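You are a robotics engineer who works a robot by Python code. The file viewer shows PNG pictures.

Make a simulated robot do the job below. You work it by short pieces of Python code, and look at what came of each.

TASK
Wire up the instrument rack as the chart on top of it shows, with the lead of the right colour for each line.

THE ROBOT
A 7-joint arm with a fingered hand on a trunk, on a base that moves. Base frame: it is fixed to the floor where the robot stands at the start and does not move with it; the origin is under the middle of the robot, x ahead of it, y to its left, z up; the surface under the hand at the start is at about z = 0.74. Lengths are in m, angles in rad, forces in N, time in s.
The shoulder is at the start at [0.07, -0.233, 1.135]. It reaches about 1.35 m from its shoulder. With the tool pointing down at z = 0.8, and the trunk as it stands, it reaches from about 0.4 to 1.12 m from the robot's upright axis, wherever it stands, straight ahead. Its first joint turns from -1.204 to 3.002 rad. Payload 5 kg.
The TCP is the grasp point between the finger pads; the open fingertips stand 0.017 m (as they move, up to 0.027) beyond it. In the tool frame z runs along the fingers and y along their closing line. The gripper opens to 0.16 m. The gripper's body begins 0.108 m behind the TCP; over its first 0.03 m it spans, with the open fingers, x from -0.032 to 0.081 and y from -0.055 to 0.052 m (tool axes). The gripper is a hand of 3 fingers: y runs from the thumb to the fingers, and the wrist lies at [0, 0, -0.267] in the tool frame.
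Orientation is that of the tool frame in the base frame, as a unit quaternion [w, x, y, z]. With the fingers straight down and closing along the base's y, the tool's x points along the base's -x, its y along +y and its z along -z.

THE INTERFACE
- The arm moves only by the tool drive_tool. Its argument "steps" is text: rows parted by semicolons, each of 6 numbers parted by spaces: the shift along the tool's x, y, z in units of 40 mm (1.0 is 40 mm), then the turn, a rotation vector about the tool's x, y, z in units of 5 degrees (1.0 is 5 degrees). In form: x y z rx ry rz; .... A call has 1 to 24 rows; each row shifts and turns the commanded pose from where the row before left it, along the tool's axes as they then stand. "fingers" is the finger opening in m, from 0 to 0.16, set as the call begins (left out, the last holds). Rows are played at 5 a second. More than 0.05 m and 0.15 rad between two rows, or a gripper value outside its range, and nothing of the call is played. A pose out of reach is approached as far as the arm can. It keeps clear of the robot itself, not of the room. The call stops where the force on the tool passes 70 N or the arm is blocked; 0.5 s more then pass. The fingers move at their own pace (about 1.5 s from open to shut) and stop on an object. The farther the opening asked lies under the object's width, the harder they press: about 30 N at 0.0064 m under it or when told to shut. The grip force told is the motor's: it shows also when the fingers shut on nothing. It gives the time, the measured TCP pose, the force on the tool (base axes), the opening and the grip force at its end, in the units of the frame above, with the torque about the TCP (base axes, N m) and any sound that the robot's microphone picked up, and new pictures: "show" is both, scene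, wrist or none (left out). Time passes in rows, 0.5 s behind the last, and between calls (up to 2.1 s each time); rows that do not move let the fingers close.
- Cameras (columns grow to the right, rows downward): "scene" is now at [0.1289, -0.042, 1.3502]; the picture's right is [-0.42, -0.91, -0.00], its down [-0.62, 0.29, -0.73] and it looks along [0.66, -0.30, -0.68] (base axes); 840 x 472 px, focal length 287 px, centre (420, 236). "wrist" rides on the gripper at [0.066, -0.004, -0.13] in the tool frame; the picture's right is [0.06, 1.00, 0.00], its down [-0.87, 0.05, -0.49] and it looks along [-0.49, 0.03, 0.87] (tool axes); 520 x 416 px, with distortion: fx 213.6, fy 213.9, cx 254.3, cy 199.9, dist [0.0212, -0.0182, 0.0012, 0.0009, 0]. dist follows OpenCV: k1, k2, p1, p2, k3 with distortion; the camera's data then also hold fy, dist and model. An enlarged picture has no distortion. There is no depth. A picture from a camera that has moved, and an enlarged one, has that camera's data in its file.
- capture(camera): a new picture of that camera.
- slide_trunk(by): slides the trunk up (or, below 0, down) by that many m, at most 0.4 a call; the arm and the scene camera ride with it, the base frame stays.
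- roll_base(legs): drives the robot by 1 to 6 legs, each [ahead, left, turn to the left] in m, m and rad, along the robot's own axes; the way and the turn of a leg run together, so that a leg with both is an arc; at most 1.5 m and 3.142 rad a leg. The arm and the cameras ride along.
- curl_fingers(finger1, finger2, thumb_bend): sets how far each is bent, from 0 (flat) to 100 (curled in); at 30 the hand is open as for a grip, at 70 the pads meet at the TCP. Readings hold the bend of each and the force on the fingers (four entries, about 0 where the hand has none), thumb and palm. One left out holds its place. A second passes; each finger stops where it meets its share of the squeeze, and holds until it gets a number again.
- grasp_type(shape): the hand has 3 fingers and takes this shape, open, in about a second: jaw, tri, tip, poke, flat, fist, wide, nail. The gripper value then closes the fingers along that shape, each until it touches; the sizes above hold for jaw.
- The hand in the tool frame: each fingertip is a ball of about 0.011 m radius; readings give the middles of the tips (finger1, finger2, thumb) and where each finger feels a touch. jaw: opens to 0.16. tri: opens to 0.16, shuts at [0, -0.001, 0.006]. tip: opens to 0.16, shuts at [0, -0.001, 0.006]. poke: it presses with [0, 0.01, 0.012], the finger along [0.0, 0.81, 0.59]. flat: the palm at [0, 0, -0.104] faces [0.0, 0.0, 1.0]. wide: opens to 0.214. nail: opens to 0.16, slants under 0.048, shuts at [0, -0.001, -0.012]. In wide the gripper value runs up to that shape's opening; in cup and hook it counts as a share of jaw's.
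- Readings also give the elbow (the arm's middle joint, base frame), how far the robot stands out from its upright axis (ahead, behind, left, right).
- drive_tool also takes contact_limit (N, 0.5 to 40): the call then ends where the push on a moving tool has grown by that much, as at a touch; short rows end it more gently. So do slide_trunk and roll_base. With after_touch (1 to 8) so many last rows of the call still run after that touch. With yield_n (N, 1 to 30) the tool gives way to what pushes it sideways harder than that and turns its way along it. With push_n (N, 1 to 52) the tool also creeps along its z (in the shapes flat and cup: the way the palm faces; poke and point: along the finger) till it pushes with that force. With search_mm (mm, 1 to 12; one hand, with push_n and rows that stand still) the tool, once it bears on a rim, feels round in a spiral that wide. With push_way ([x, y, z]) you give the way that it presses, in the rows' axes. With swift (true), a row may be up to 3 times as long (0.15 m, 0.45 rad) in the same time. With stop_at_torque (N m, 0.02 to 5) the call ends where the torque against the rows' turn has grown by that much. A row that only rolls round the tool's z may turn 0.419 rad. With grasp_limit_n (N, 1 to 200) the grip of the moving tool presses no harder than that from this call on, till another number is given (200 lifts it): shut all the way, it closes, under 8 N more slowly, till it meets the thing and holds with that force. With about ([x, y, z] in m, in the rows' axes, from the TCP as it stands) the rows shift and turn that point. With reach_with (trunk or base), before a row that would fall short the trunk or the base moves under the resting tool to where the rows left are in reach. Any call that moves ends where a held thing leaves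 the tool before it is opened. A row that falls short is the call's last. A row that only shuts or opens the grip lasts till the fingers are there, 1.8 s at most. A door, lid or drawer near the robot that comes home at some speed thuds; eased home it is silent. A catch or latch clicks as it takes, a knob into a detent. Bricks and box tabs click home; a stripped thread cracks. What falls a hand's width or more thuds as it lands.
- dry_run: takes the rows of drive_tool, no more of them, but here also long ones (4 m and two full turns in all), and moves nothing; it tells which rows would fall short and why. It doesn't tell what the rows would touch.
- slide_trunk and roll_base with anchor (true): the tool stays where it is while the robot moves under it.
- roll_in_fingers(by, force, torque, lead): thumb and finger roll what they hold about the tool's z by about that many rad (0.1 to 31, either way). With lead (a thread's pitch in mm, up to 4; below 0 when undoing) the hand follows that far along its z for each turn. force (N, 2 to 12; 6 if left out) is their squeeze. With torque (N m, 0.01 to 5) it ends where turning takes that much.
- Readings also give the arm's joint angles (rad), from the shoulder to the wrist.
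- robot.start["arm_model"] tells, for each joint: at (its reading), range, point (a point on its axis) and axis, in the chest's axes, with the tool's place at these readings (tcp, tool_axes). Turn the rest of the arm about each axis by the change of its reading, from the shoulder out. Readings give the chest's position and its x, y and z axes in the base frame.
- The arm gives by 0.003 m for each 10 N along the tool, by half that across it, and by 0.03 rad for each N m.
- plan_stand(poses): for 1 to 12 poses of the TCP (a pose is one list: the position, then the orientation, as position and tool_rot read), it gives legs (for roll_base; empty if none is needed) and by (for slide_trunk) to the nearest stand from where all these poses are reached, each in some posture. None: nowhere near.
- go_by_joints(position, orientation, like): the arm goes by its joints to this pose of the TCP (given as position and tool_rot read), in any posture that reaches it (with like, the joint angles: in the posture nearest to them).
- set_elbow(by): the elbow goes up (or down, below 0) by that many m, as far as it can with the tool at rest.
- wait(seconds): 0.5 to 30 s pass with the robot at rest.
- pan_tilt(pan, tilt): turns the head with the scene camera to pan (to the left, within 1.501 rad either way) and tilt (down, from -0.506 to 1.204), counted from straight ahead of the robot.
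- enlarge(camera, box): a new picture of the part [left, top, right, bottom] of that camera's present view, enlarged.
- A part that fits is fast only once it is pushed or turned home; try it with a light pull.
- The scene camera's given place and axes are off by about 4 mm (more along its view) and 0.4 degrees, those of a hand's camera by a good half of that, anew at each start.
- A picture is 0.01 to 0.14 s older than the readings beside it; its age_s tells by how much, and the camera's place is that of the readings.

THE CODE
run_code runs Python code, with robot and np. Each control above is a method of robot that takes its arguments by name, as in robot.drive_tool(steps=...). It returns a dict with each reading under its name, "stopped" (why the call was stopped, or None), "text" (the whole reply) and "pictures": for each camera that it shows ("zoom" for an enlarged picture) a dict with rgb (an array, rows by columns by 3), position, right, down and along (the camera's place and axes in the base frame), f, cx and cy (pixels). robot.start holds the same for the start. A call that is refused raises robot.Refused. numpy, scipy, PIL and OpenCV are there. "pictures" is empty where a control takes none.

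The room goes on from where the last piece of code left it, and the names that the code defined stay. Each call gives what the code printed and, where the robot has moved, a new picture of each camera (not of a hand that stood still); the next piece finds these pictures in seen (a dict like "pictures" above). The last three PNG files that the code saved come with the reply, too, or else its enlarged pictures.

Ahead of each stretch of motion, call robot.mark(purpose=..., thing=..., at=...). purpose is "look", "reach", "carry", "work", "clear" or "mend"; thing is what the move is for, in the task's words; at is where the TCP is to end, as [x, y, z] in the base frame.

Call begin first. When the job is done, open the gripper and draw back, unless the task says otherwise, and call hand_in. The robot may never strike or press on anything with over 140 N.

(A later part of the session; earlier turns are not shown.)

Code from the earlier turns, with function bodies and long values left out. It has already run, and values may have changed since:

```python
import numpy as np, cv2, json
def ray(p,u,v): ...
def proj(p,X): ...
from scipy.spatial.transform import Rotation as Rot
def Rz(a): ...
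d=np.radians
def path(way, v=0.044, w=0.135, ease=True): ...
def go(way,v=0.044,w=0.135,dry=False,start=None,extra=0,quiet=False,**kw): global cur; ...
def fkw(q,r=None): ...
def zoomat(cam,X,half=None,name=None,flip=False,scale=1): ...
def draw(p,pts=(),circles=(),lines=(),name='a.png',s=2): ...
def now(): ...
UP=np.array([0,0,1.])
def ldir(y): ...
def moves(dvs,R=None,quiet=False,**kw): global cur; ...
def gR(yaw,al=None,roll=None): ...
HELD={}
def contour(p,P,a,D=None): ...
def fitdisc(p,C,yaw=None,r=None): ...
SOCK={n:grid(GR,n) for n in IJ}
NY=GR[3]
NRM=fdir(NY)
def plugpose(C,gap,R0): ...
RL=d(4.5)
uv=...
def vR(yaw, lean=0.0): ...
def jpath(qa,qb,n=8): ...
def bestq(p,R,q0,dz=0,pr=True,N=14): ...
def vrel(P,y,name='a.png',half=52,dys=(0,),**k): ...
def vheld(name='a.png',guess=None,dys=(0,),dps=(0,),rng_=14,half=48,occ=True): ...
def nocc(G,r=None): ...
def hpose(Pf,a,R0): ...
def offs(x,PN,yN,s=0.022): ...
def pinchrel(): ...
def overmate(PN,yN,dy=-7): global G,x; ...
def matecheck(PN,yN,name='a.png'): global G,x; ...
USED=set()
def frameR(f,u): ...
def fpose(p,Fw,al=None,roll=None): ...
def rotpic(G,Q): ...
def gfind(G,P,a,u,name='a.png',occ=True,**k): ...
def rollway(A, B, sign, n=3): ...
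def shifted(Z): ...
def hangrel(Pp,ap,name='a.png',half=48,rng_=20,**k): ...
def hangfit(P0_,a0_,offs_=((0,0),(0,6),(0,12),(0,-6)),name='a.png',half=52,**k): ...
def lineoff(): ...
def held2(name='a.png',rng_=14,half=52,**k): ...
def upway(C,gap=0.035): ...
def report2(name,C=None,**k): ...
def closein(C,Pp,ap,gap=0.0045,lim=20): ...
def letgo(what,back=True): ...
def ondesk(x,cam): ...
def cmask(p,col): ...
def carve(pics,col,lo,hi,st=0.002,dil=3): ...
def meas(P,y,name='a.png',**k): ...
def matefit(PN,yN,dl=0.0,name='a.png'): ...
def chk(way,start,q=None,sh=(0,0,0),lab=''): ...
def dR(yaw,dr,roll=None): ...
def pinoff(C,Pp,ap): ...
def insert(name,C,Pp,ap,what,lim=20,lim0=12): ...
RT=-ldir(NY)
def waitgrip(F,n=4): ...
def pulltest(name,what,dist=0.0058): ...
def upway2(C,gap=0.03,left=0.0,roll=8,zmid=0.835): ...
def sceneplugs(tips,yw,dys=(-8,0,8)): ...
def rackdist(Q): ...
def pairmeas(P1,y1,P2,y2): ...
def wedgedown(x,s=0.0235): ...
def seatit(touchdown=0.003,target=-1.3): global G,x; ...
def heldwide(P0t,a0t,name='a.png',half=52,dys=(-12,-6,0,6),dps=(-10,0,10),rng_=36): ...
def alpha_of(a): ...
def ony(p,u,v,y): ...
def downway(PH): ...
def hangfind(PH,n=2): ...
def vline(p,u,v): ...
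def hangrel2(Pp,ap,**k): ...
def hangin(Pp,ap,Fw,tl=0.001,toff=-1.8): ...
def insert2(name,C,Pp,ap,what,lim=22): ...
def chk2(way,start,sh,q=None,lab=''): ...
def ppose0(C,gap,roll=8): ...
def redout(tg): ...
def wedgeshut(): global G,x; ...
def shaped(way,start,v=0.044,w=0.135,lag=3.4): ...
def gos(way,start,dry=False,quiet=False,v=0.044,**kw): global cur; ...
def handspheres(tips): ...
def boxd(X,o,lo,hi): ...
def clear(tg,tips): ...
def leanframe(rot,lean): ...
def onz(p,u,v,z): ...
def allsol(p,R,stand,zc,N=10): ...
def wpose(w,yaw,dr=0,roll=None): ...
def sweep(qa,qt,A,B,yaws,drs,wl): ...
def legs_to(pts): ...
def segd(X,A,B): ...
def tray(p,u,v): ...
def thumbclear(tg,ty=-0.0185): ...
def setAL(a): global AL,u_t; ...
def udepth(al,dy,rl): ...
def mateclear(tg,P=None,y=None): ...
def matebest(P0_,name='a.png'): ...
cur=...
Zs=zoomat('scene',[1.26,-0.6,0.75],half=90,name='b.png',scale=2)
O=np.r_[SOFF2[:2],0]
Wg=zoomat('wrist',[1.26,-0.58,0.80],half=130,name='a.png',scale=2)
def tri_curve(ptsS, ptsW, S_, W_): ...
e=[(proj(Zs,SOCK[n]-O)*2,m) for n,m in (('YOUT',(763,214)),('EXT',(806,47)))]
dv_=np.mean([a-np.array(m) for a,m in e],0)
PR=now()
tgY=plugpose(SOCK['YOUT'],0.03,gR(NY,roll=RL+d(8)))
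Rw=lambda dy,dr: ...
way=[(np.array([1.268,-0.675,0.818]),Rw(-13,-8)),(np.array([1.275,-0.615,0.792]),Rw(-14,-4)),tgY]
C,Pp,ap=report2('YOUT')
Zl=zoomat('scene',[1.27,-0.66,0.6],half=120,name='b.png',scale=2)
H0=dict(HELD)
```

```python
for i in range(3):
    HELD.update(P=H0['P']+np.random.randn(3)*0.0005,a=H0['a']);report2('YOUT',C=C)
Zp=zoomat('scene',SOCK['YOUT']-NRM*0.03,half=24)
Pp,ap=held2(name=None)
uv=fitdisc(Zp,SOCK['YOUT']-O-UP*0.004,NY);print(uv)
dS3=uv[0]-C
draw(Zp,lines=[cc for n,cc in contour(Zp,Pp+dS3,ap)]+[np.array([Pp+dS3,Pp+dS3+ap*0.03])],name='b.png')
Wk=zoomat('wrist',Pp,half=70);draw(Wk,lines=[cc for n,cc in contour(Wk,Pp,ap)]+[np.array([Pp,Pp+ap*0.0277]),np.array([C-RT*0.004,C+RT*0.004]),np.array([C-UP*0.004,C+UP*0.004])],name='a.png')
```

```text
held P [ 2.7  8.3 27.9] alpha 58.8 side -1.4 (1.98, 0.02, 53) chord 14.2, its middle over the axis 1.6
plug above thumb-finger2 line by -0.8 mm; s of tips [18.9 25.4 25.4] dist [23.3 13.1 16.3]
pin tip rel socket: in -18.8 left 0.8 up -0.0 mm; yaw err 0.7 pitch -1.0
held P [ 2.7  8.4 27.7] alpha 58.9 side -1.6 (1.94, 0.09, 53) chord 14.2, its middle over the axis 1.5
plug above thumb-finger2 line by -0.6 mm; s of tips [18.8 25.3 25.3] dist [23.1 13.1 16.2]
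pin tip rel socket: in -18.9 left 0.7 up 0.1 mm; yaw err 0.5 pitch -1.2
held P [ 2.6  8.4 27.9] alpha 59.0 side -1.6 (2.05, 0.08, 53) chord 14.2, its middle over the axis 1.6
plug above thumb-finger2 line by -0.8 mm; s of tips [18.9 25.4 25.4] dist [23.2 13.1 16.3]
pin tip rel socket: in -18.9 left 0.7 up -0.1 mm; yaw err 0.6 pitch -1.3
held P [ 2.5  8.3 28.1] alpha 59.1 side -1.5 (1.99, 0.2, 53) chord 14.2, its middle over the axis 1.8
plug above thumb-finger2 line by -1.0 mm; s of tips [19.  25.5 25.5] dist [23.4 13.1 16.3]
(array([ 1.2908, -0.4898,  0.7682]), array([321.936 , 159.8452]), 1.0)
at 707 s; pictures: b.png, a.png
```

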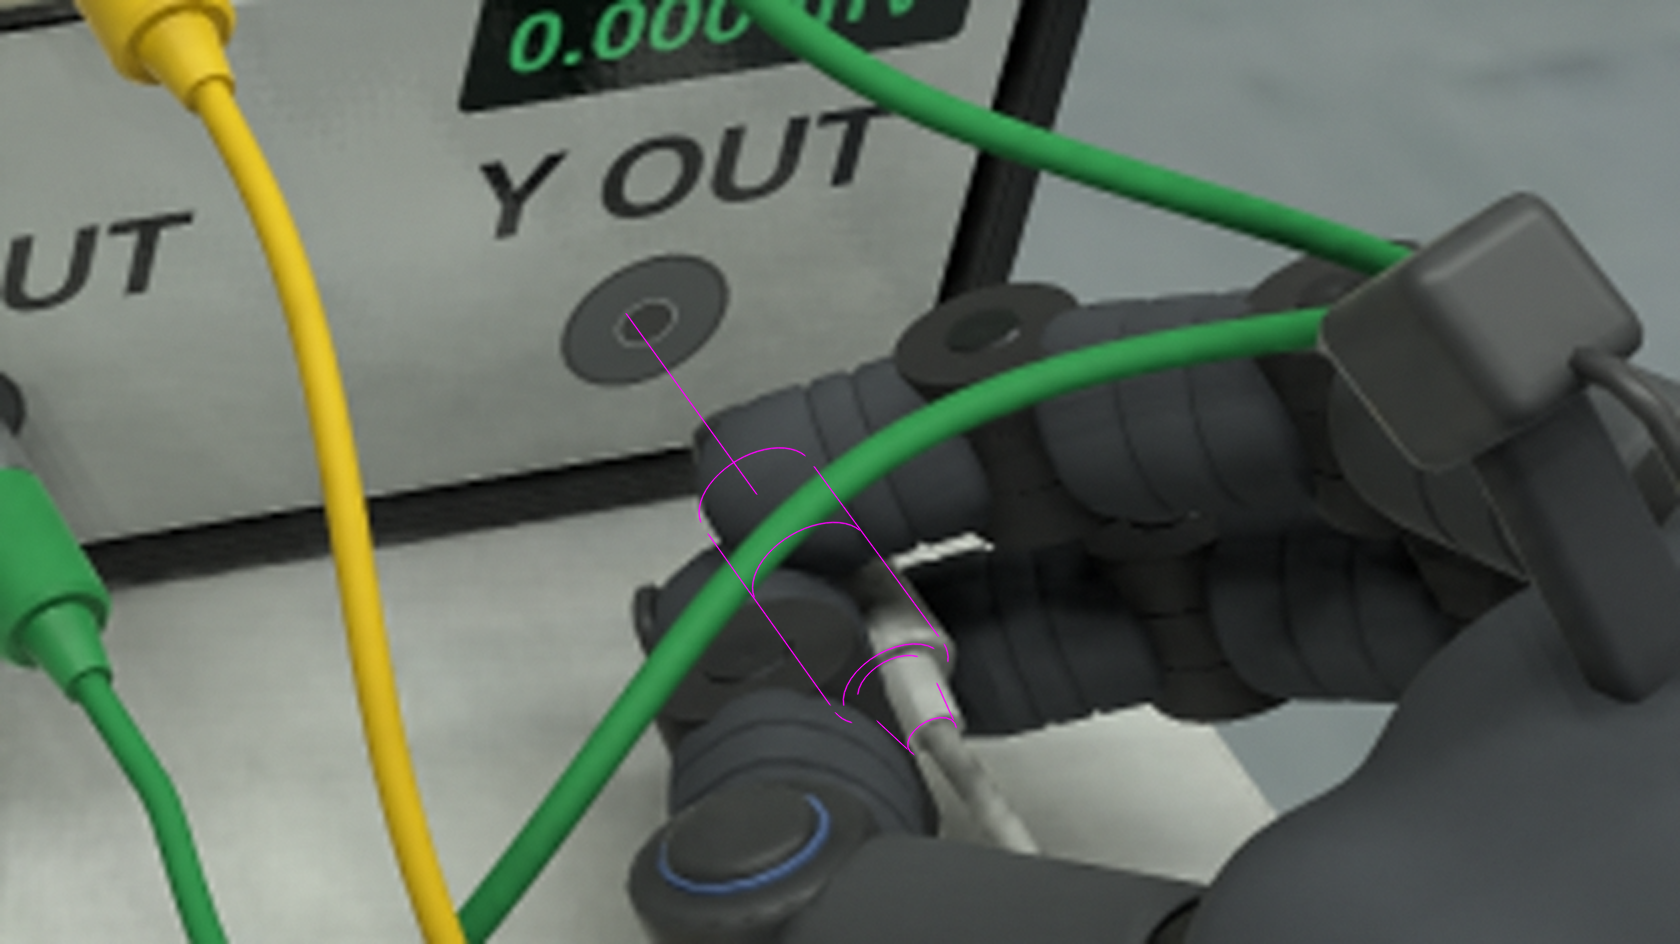

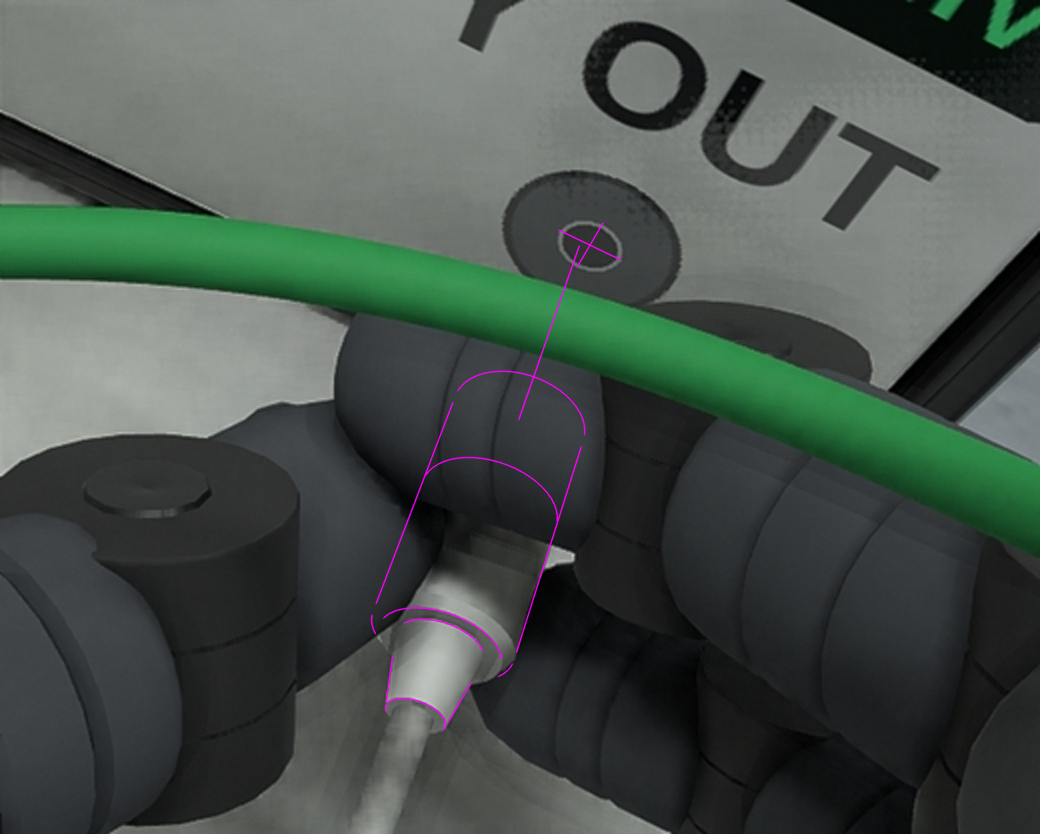

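```python
H0=dict(HELD);C0=C.copy();PR0=now();p0=np.array(cur['position'])
dv=NRM*0.0145+RT*0.0007+UP*0.0002
moves([dv*0.25,dv*0.35,dv*0.28,dv*0.12,0*UP],fingers=0,grasp_limit_n=22)
PR=now();v=PR[0]+PR[1]@(H0['P']+0.009*H0['a'])-C0;print('by kinematics: in %.1f left %.1f up %.1f'%(v@NRM*1e3,v@ldir(NY)*1e3,v[2]*1e3))
try:C,Pp,ap=report2('YOUT')
except Exception as e:print('fit failed',e)
Zp=zoomat('scene',SOCK['YOUT']-NRM*0.03,half=24);print(fitdisc(Zp,C0+dS3,NY))
Pk=PR[0]+PR[1]@H0['P'];ak=PR[1]@H0['a']
draw(Zp,lines=[cc for n,cc in contour(Zp,Pk+dS3,ak)]+[np.array([Pk+dS3,Pk+dS3+ak*0.0135])],name='b.png')
```

```text
t 709.8 stop None p [ 1.2934 -0.5295  0.7804] F [0.5, 0.5, -0.1] T [0.03, 0.04, -0.02] w 0.0006 ff 21.9
  q [-0.009, 0.199, 0.995, 1.799, -1.129, -0.668, 1.749] tips [[0.0149, -0.0007, 0.0021], [-0.015, 0.0134, 0.006], [0.0003, -0.0116, 0.0054]] bend [74.0, 69.0, 69.0] fforce [0.1, 17.0, 0.0, 0.1, 19.6, 0.0]
   ['touch: [-, [-0.0107, 0.0067, 0.0059], [-0.0035, -0.005, 0.0047]]', "joints allow a turn about the tool's z of: [1.396, -6.109]"]
by kinematics: in -5.7 left 1.4 up -1.6
sockets seen ['EXT'] shift mm [-0.5 -0.2  0.1] worst 0.4
held P [ 2.6  8.2 27.9] alpha 59.2 side -1.5 (2.14, 0.03, 53) chord 13.8, its middle over the axis 1.2
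plug above thumb-finger2 line by -0.8 mm; s of tips [18.9 25.4 25.3] dist [23.3 13.1 16.2]
pin tip rel socket: in -5.5 left 0.4 up -1.0 mm; yaw err 0.8 pitch -1.4
(array([ 1.2902, -0.4903,  0.769 ]), array([322.299 , 159.8237]), 0.7916666666666666)
at 711 s; pictures: scene, wrist, a.png, b.png
```

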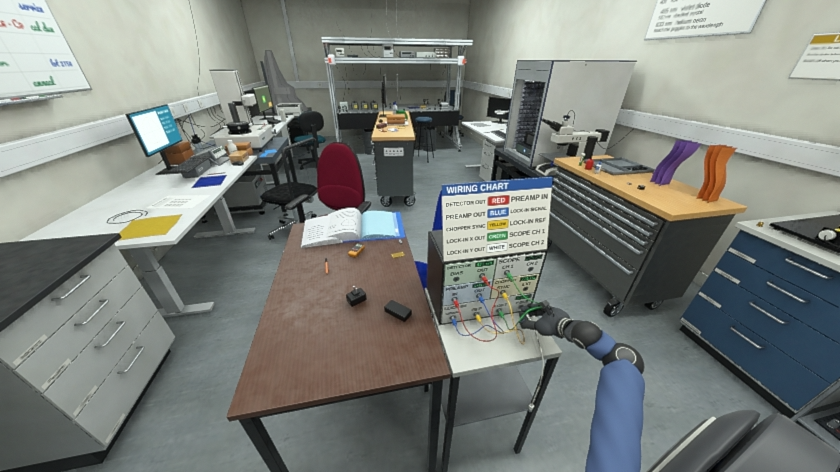

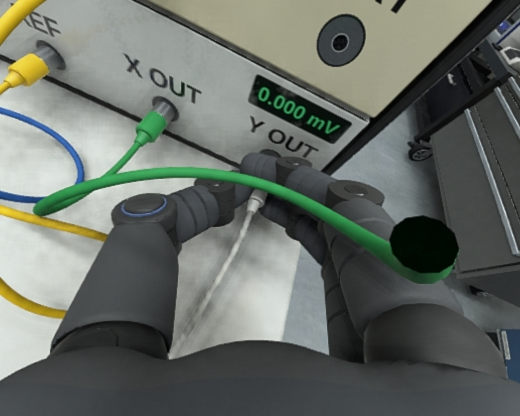

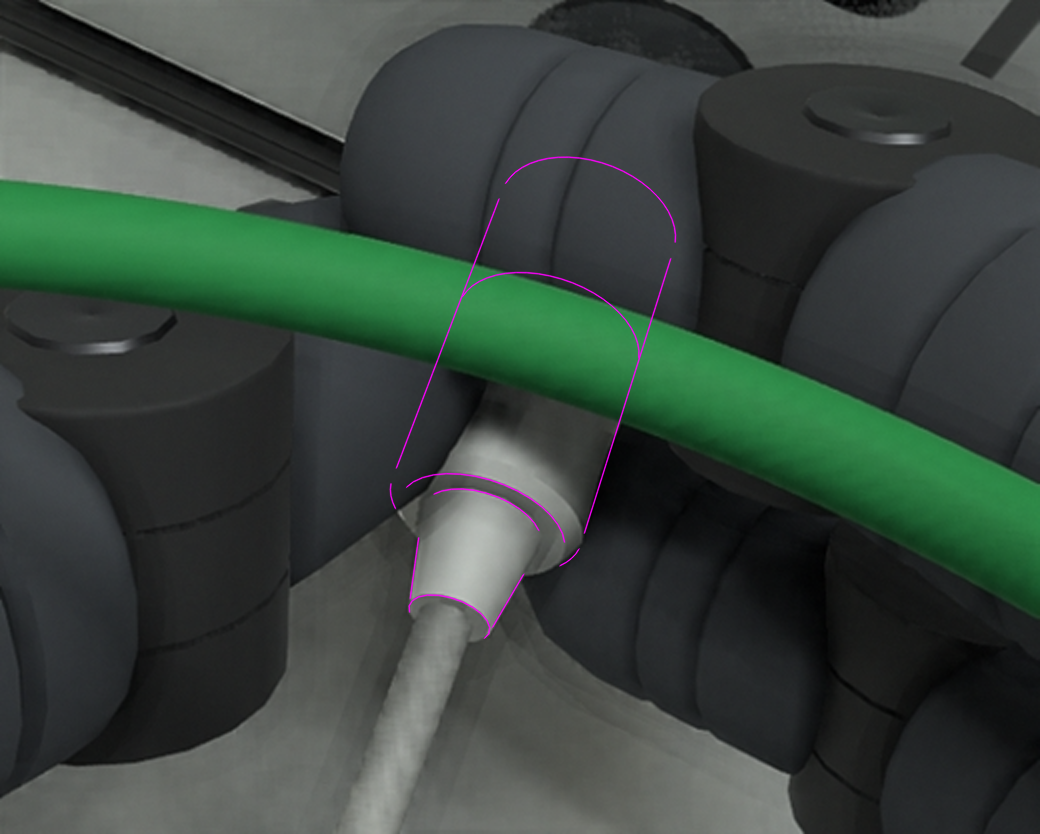

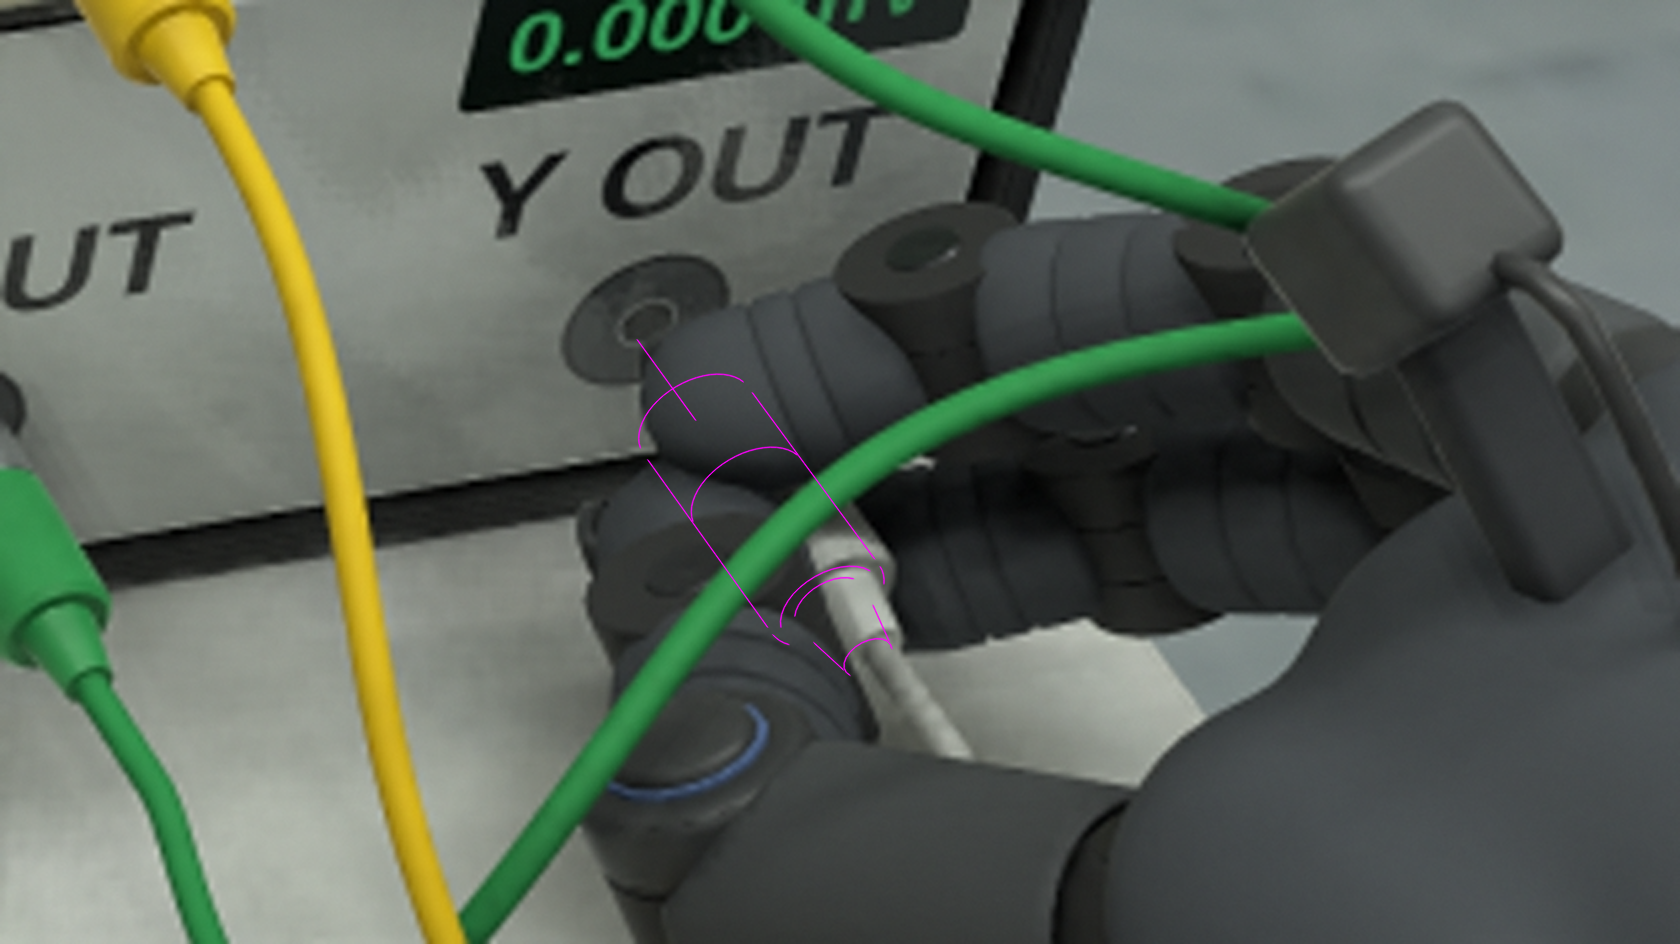

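```python
what='first plug of the white lead in LOCK-IN Y OUT'
robot.mark(purpose='work',thing='press '+what+' home',at=list(np.array(cur['position'])+NRM*0.0145))
lat=UP*0.0007+RT*0.0003
moves([NRM*0.0012+(lat*0.5 if i<2 else 0) for i in range(18)],contact_limit=16)
PR=now();v=PR[0]+PR[1]@(H0['P']+0.009*H0['a'])-C0;print('by kinematics: in %.1f left %.1f up %.1f'%(v@NRM*1e3,v@ldir(NY)*1e3,v[2]*1e3))
try:C,Pp,ap=report2('YOUT')
except Exception as e:print('fit failed',e)
Zp=zoomat('scene',SOCK['YOUT']-NRM*0.03,half=24)
Pk=PR[0]+PR[1]@H0['P'];ak=PR[1]@H0['a']
draw(Zp,lines=[cc for n,cc in contour(Zp,C0+dS3,NRM)],name='b.png')
```

```text
t 714.5 stop None p [ 1.2972 -0.5131  0.7818] F [-2.7, -13.3, -1.2] T [-0.12, 0.04, -0.03] w 0.0007 ff 21.9
  q [0.019, 0.209, 0.983, 1.772, -1.119, -0.689, 1.735] tips [[0.0148, -0.0016, 0.0019], [-0.0156, 0.0118, 0.0047], [0.0001, -0.0122, 0.0046]] bend [75.0, 69.0, 69.0] fforce [0.0, 19.4, 0.0, 0.0, 22.5, 0.1]
   ['touch: [-, [-0.0106, 0.0063, 0.0054], [-0.0028, -0.0064, 0.0049]]', "joints allow a turn about the tool's z of: [1.396, -6.109]", 'heard: snap']
by kinematics: in 11.1 left 0.8 up -0.8
sockets seen ['EXT'] shift mm [-0.6  0.2  0.4] worst 0.4
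held P [ 1.6  7.1 26.9] alpha 60.2 side -2.1 (2.2, 0.21, 52) chord 14.9, its middle over the axis 1.4
plug above thumb-finger2 line by -0.8 mm; s of tips [18.3 25.5 24.9] dist [23.3 12.8 16. ]
pin tip rel socket: in 9.3 left 0.3 up -1.4 mm; yaw err 0.2 pitch -2.9
at 715 s; pictures: scene, wrist, a.png, b.png
```

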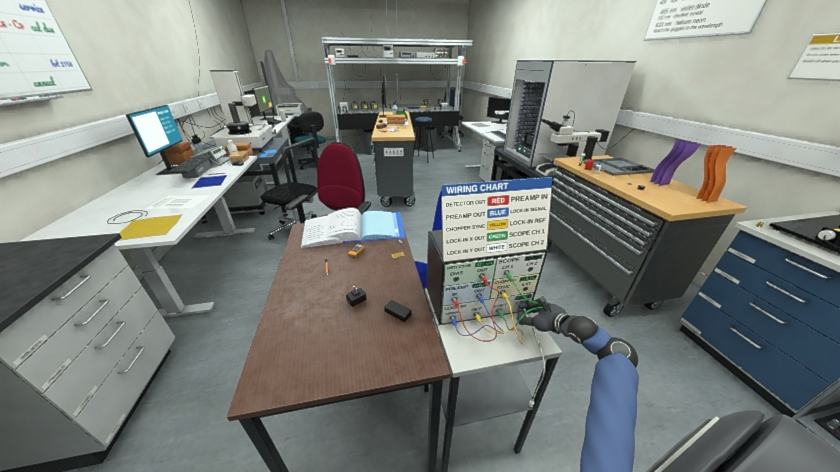

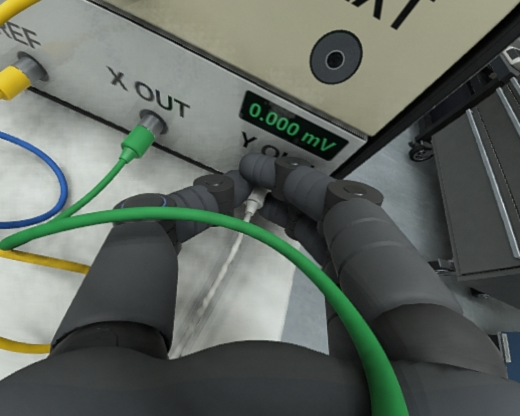

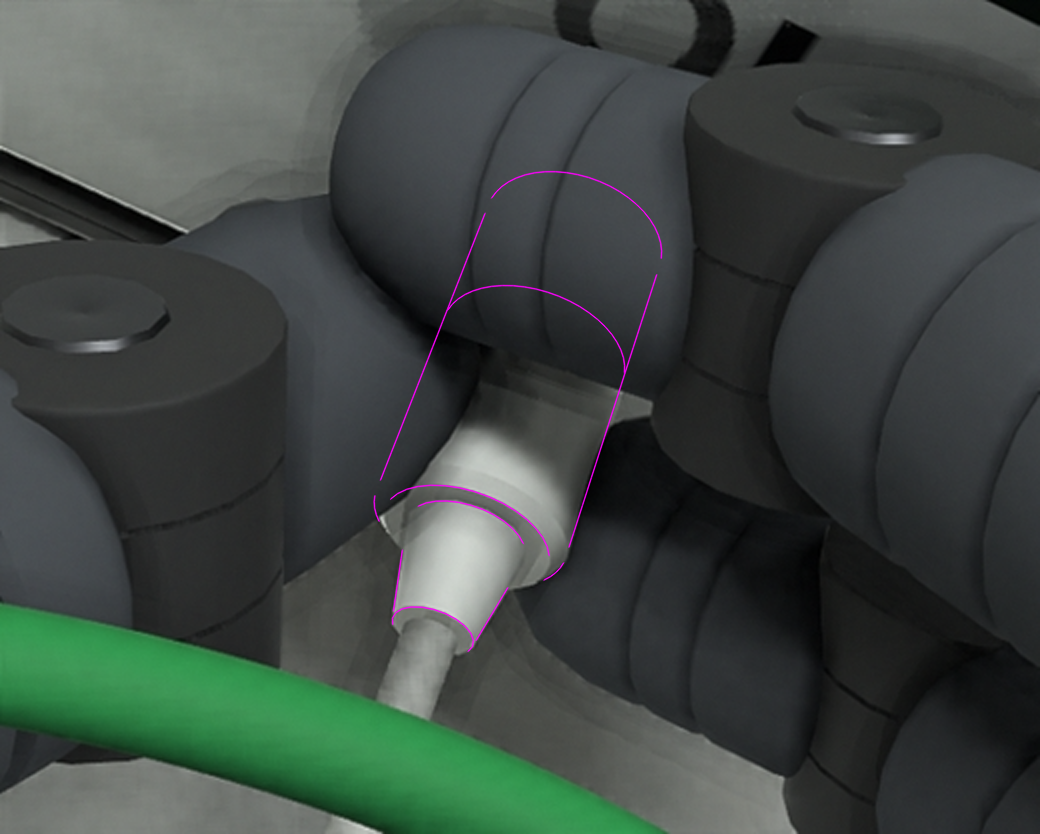

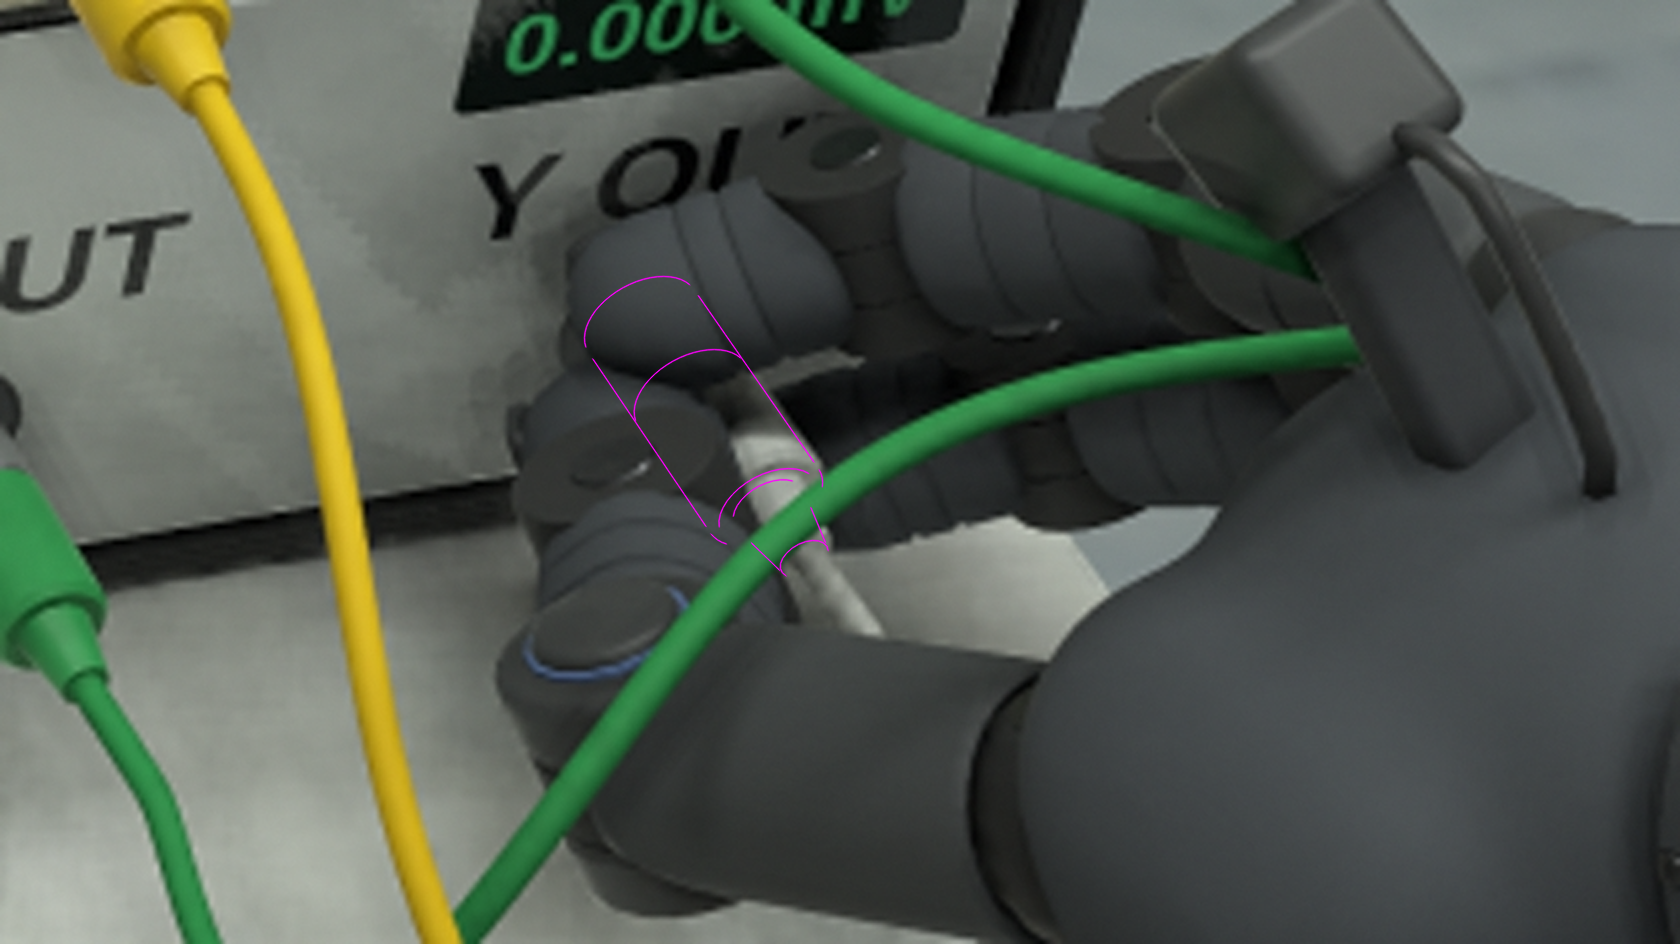

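```python
C,Pp,ap=pulltest('YOUT',what,0.0084)
Zl=zoomat('scene',[1.27,-0.68,0.5],half=50,name='b.png',scale=2)
```

```text
t 715.8 stop None p [ 1.2963 -0.5152  0.7823] F [2.0, 1.8, -3.2] T [0.0, 0.01, 0.0] w 0.0 ff 22.0
  q [0.016, 0.204, 0.986, 1.78, -1.117, -0.682, 1.733] tips [[0.0148, -0.0005, 0.0017], [-0.0146, 0.0135, 0.0058], [-0.0004, -0.012, 0.0047]] bend [74.0, 69.0, 70.0] fforce [0.0, 18.2, 0.1, 0.1, 18.8, 0.1]
   ['mean force: [2.24, 2.09, -1.71]', 'touch: [-, [-0.0114, 0.0067, 0.0055], [-0.0028, -0.0051, 0.0049]]', "joints allow a turn about the tool's z of: [1.396, -6.109]"]
sockets seen ['EXT'] shift mm [-0.5 -0.   0.2] worst 0.3
held P [ 1.9  8.3 28. ] alpha 60.1 side -2.4 (2.13, 0.13, 52) chord 14.6, its middle over the axis 1.3
plug above thumb-finger2 line by -1.0 mm; s of tips [19.6 25.  26.4] dist [23.5 13.  16.2]
pin tip rel socket: in 9.2 left 0.0 up -1.0 mm; yaw err -0.1 pitch -2.4
at 716 s; pictures: scene, wrist, a.png, b.png
```

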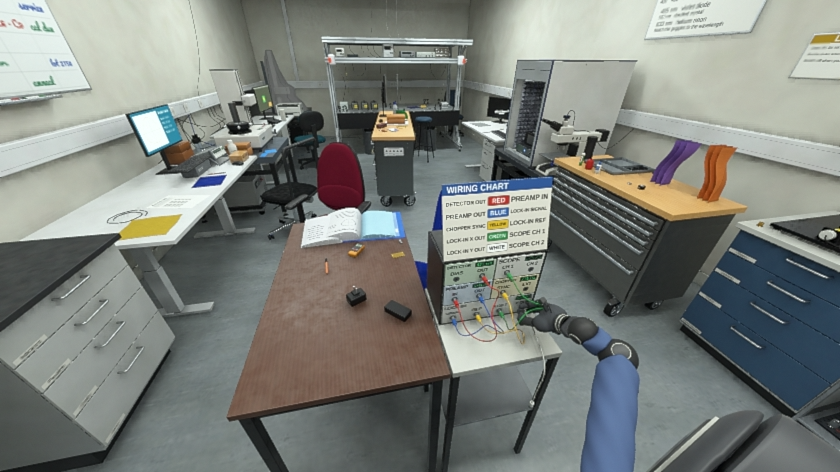

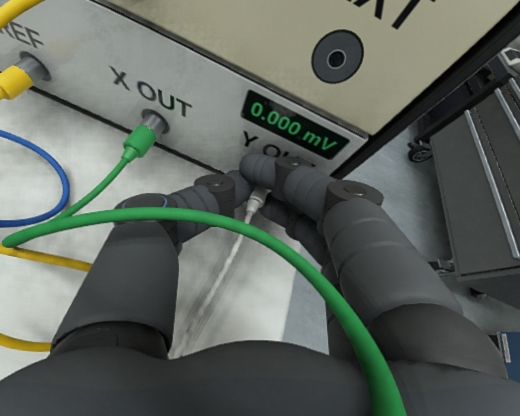

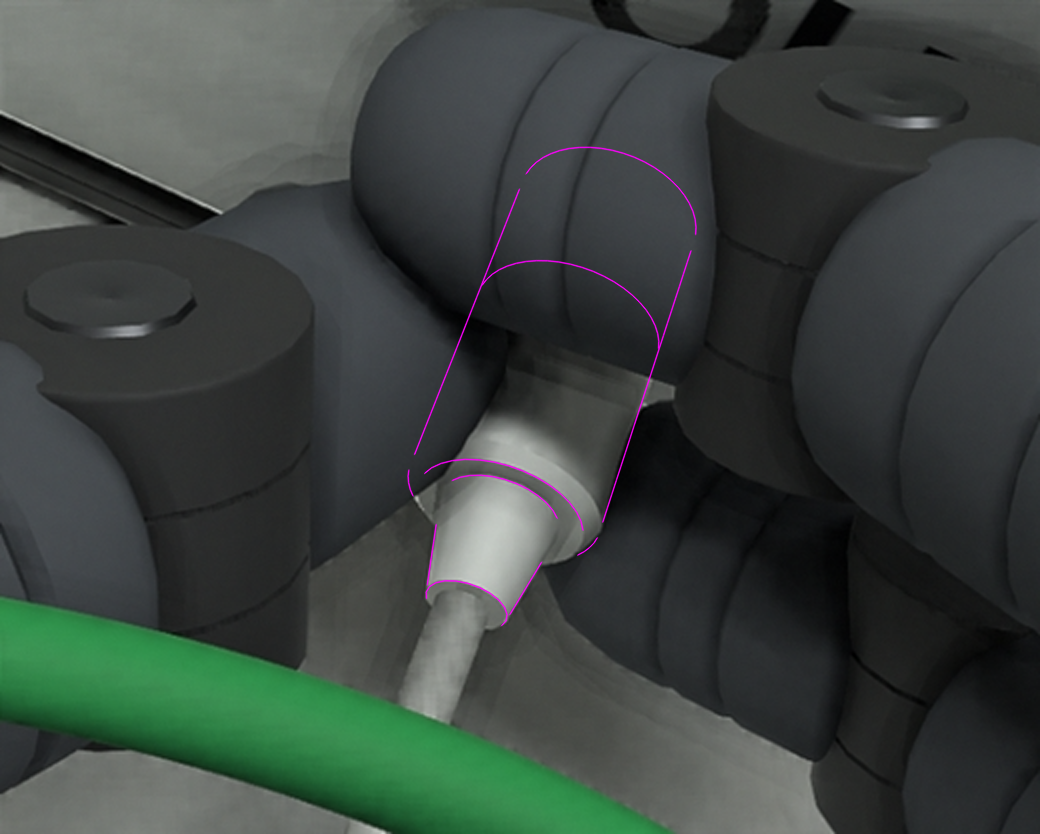

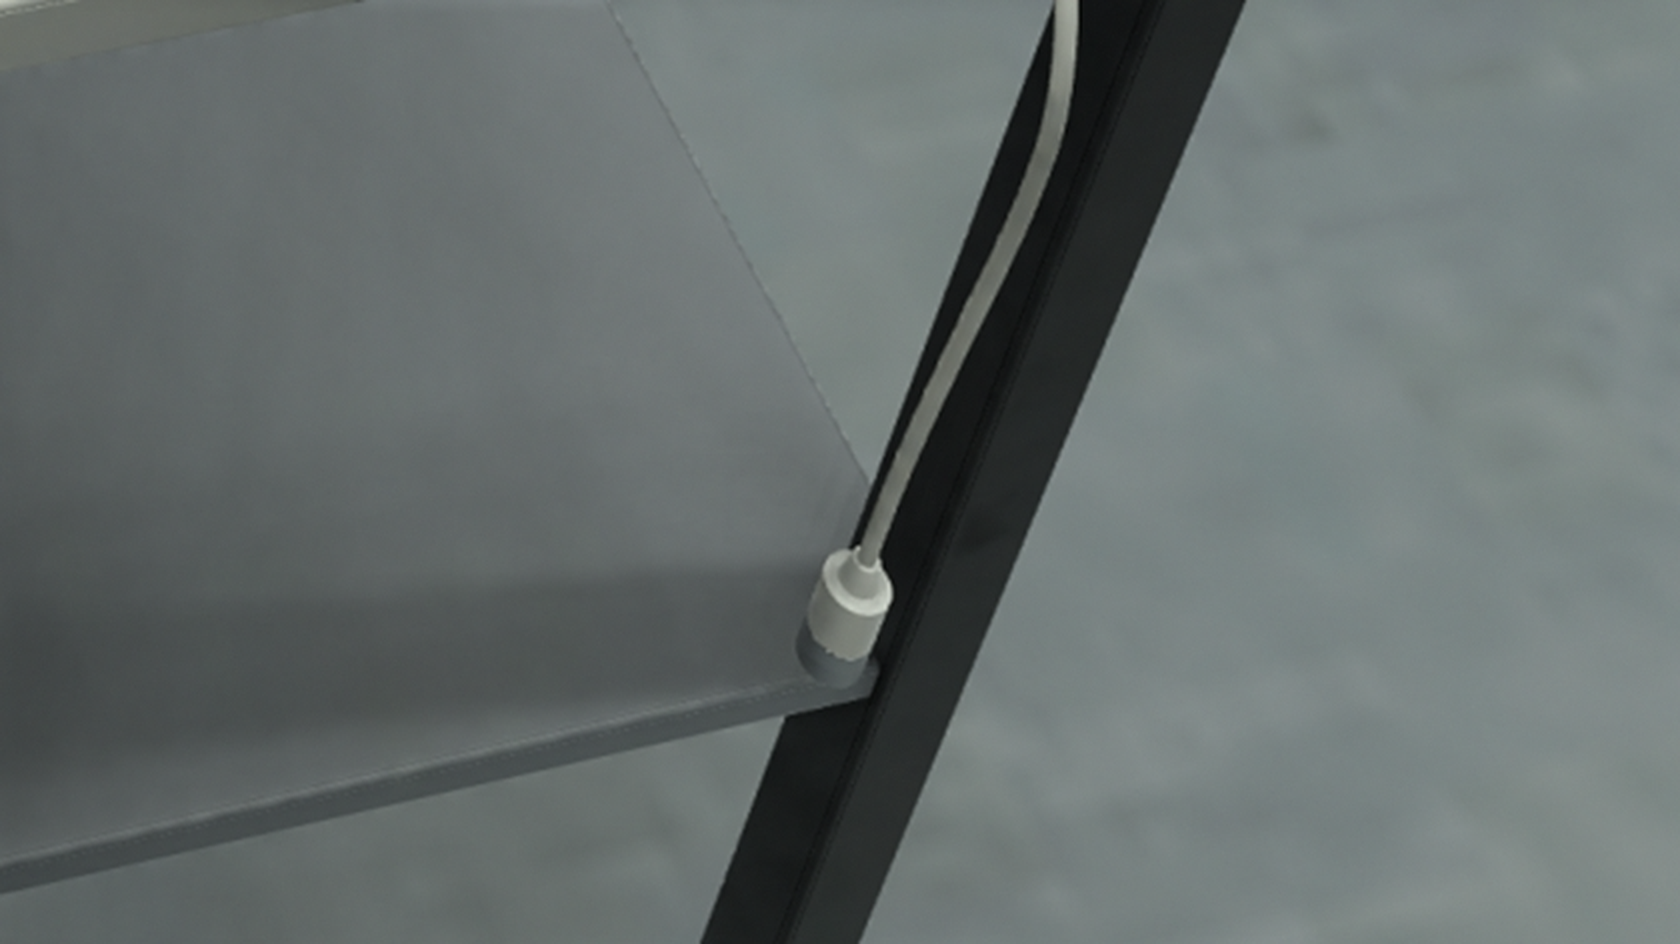

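```python
USED.add('YOUT') if isinstance(USED,set) else USED.append('YOUT')
Zh=zoomat('scene',onz(Zl,422,305,0.48),half=14);cs=[]
for zg in (0.44,0.46,0.48,0.50):
    Pg=onz(Zl,416,326,zg);Pq,aq,q=gfind(Zh,Pg,-UP,-NRM,rng_=30,name=None);cs.append((q[0],Pq,aq));print(zg,Pg.round(3),Pq.round(3),aq.round(2),q)
_,Pq,aq=max(cs,key=lambda t:t[0]);draw(Zh,lines=[cc for n,cc in contour(Zh,Pq,aq)],name='a.png')
o=np.array(Zh['position'])
for yy in (-0.67,-0.68,-0.69,-0.70):print((o+(Pq-o)*(yy-dS3[1]*-1-o[1])/(Pq[1]-o[1])-dS3).round(3))
print(dS3)
```

```text
0.44 [ 1.275 -0.689  0.44 ] [ 1.27  -0.692  0.447] [-0.04 -0.02 -1.  ] (3.02, 0.15, 156)
0.46 [ 1.265 -0.697  0.46 ] [ 1.271 -0.692  0.446] [-0.04 -0.02 -1.  ] (2.99, 0.17, 156)
0.48 [ 1.255 -0.705  0.48 ] [ 1.27  -0.692  0.447] [-0.04 -0.02 -1.  ] (3.01, 0.17, 156)
0.5 [ 1.245 -0.713  0.5  ] [ 1.27  -0.692  0.447] [-0.04 -0.02 -1.  ] (2.99, 0.17, 156)
[ 1.307 -0.67   0.396]
[ 1.295 -0.68   0.421]
[ 1.283 -0.69   0.445]
[ 1.27 -0.7   0.47]
[-0.01    0.     -0.0031]
at 716 s; pictures: a.png
```

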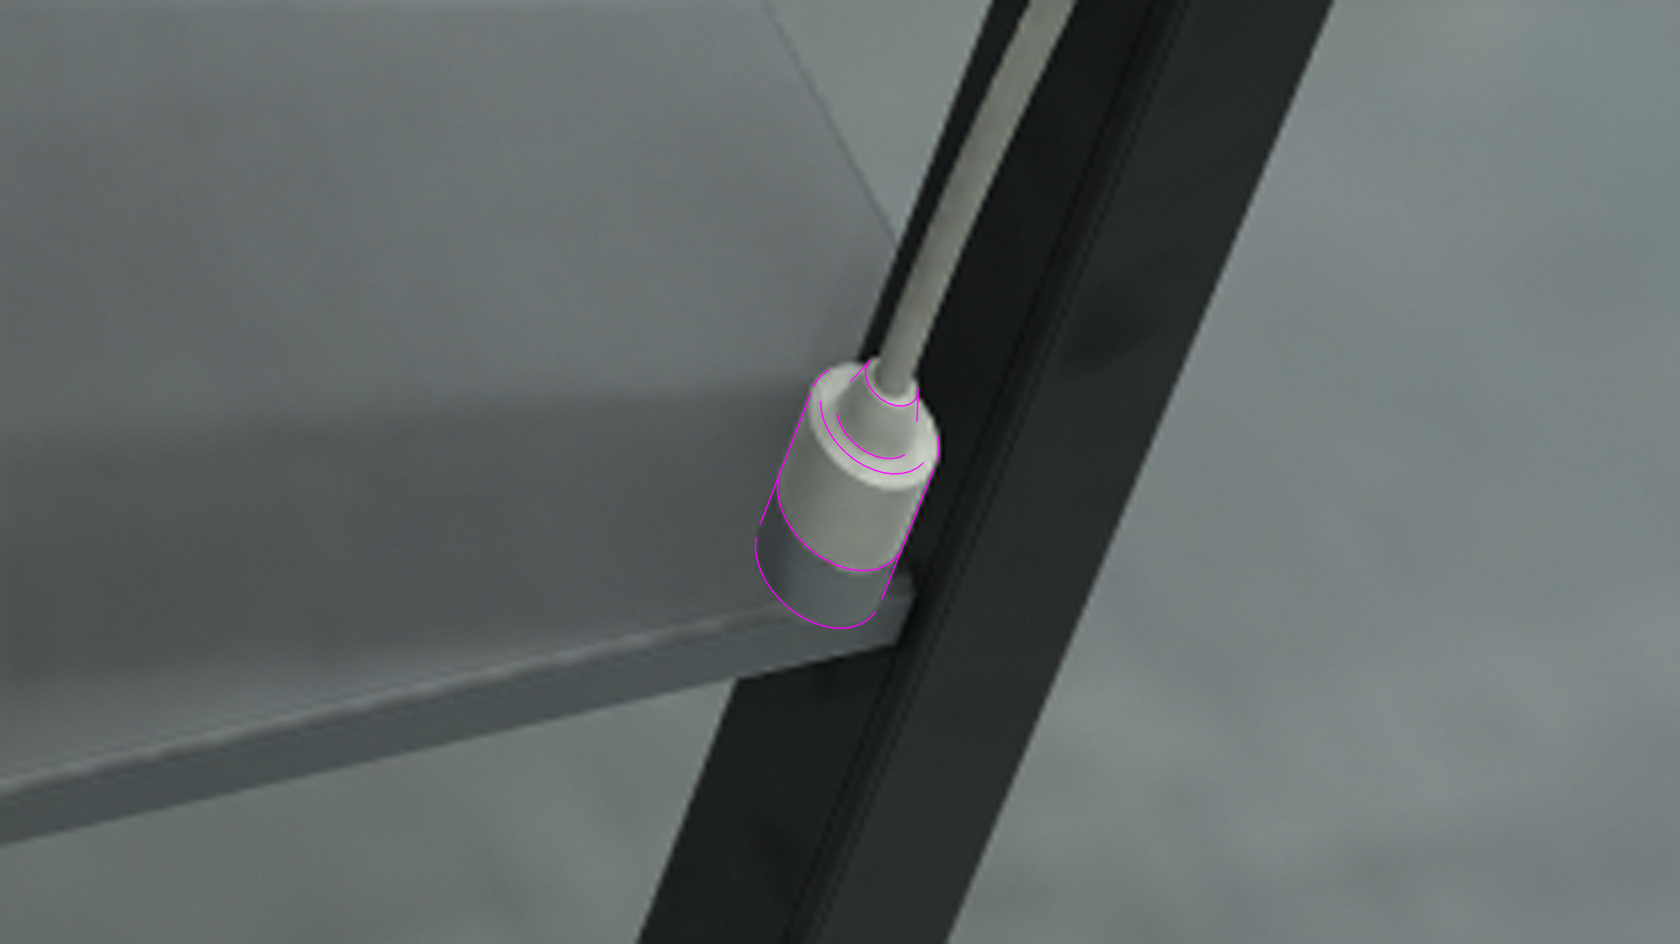

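```python
setAL(69);PH=Pq-dS3
def hs2(ty=0.0195):
    S_=[]
    ch=[('f1',[[0.015,ty,0.007],[0.015,ty+0.019,-0.009],[0.015,0.054,-0.046],[0.015,0.042,-0.104]],[0.0115,0.012,0.013,0.013]),('f2',[[-0.015,ty,0.007],[-0.015,ty+0.019,-0.009],[-0.015,0.054,-0.046],[-0.015,0.042,-0.104]],[0.0115,0.012,0.013,0.013]),('th',[[0,-ty-0.001,0.005],[0,-ty-0.0125,-0.0165],[0,-0.057,-0.048],[0,-0.042,-0.105]],[0.012,0.013,0.0145,0.0145])]
    for n,p,r in ch:
        p=np.array(p)
        for i in range(3):
            for s_ in np.linspace(0,1,5):S_.append((p[i]+(p[i+1]-p[i])*s_,r[i]+(r[i+1]-r[i])*s_,n))
    S_.append((np.array([-0.006,-ty-0.002,0.018]),0.002,'nail'))
    return S_+[s for s in handspheres(np.zeros((3,3))) if s[2] in('body','flange','wrist')]
def clearR(tg):
    leg={};sh={}
    for c,r,n in hs2():
        X=tg[0]+tg[1]@c
        leg[n]=min(leg.get(n,9),boxd(X,np.array([1.311,-0.686,0]),[0,0,0],[0.026,0.026,0.72])-r)
        sh[n]=min(sh.get(n,9),boxd(X,np.array([1.333,-0.687,0]),[-1.0,0,0.716],[0.0,0.4,0.739])-r)
    a=min(leg,key=leg.get);b=min(sh,key=sh.get);return 'leg %s %.1f | shelf %s %.1f'%(a,leg[a]*1e3,b,sh[b]*1e3)
for rot in (0,-15,-25,-35,-45):
    for lean in (0,4):
        Fl,F0=leanframe(rot,lean);tg=fpose(PH+F0@[-0.0245,0.001,0.001],Fl);print(rot,lean,clearR(tg))
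```

```text
0 0 leg th -3.8 | shelf wrist 53.9
0 4 leg th -2.9 | shelf wrist 71.2
-15 0 leg th 3.1 | shelf wrist 52.3
-15 4 leg th 3.2 | shelf wrist 69.6
-25 0 leg th 7.1 | shelf wrist 47.3
-25 4 leg nail 7.0 | shelf wrist 64.6
-35 0 leg nail 10.8 | shelf wrist 39.2
-35 4 leg nail 10.3 | shelf wrist 56.6
-45 0 leg nail 14.8 | shelf wrist 28.4
-45 4 leg nail 14.2 | shelf wrist 45.8
at 716 s; pictures: none, as the robot has not moved
```

```python
FH=frameR(-UP,Rz(d(-32))@(-NRM))
def downway3(PH):
    PR=now();hov=fpose(PH+UP*0.07+FH[:,2]*0.046,FH);f,ang=rollway(PR,hov,-1);p=PR[0]
    return PR,[(p-0.025*NRM+0.014*UP,PR[1]),(p-0.10*NRM+0.035*UP+0.006*RT,PR[1]),(np.array([1.285,-0.715,0.83]),f(0.12,0.12)),(np.array([1.272,-0.775,0.765]),f(0.5,0.5)),(np.array([1.258,-0.775,0.64]),f(0.9,0.9)),hov],ang
PR,way,ang=downway3(PH);print(np.degrees(ang))
Q=chk2(way,PR,(0,0,0))
ps,Rs=path([PR]+way)
for q,p,R in list(zip(Q,ps[1:],Rs[1:]))[::2]:print(p.round(3),q.round(2),fkw(q)[2][3].round(2),clearR((p,R)))
tg=fpose(PH+FH@[-0.0245,0.001,0.001],FH)
go(way+[tg],start=PR,dry=True)
```

```text
-156.9595980443371
 short 0.000 elbow r 0.36 margins [0.7  0.58 1.42 0.33 0.05 0.91 1.1 ] end [-0.43  0.43  0.41  1.78 -0.71 -1.06 -0.67]
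[ 1.292 -0.536  0.793] [-0.01  0.2   1.01  1.82 -1.16 -0.68  1.78] [ 1.05 -1.13  0.79] leg body 102.7 | shelf f2 31.8
[ 1.293 -0.618  0.817] [-0.11  0.18  1.1   1.96 -1.28 -0.61  1.91] [ 1.05 -1.19  0.79] leg f2 85.4 | shelf f2 55.4
[ 1.287 -0.7    0.829] [-0.25  0.18  1.14  2.1  -1.35 -0.58  1.81] [ 1.07 -1.27  0.8 ] leg f2 91.7 | shelf nail 65.1
[ 1.282 -0.733  0.827] [-0.32  0.2   1.14  2.15 -1.39 -0.59  1.66] [ 1.09 -1.3   0.82] leg nail 98.4 | shelf nail 76.2
[ 1.279 -0.753  0.815] [-0.36  0.22  1.12  2.17 -1.42 -0.62  1.47] [ 1.1  -1.32  0.83] leg f2 100.4 | shelf nail 84.1
[ 1.276 -0.767  0.796] [-0.39  0.23  1.08  2.18 -1.41 -0.68  1.24] [ 1.1  -1.33  0.83] leg f2 93.9 | shelf f2 79.7
[ 1.273 -0.774  0.774] [-0.41  0.22  1.04  2.18 -1.39 -0.76  0.99] [ 1.1  -1.34  0.83] leg f2 84.0 | shelf f2 71.4
[ 1.27  -0.775  0.753] [-0.42  0.25  0.98  2.16 -1.38 -0.82  0.78] [ 1.11 -1.34  0.84] leg f2 73.1 | shelf f2 61.4
[ 1.267 -0.775  0.731] [-0.43  0.29  0.91  2.13 -1.4  -0.87  0.59] [ 1.14 -1.34  0.85] leg f2 66.6 | shelf f2 53.7
[ 1.264 -0.775  0.705] [-0.43  0.32  0.84  2.1  -1.39 -0.94  0.38] [ 1.15 -1.33  0.85] leg f2 68.7 | shelf f2 50.9
[ 1.261 -0.775  0.672] [-0.44  0.33  0.76  2.05 -1.32 -1.02  0.11] [ 1.15 -1.33  0.85] leg f2 74.8 | shelf f2 57.6
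[ 1.257 -0.772  0.621] [-0.45  0.33  0.66  1.98 -1.11 -1.09 -0.28] [ 1.15 -1.34  0.85] leg f2 80.3 | shelf f2 77.3
[ 1.252 -0.744  0.541] [-0.44  0.4   0.46  1.82 -0.78 -1.07 -0.62] [ 1.18 -1.32  0.86] leg nail 59.9 | shelf flange 76.3
27 rows: every row is in reach
fingertips at the last pose, as now bent (base frame): [[1.28, -0.716, 0.471], [1.271, -0.685, 0.476], [1.293, -0.704, 0.475]]
at 716 s; pictures: scene, wrist
```

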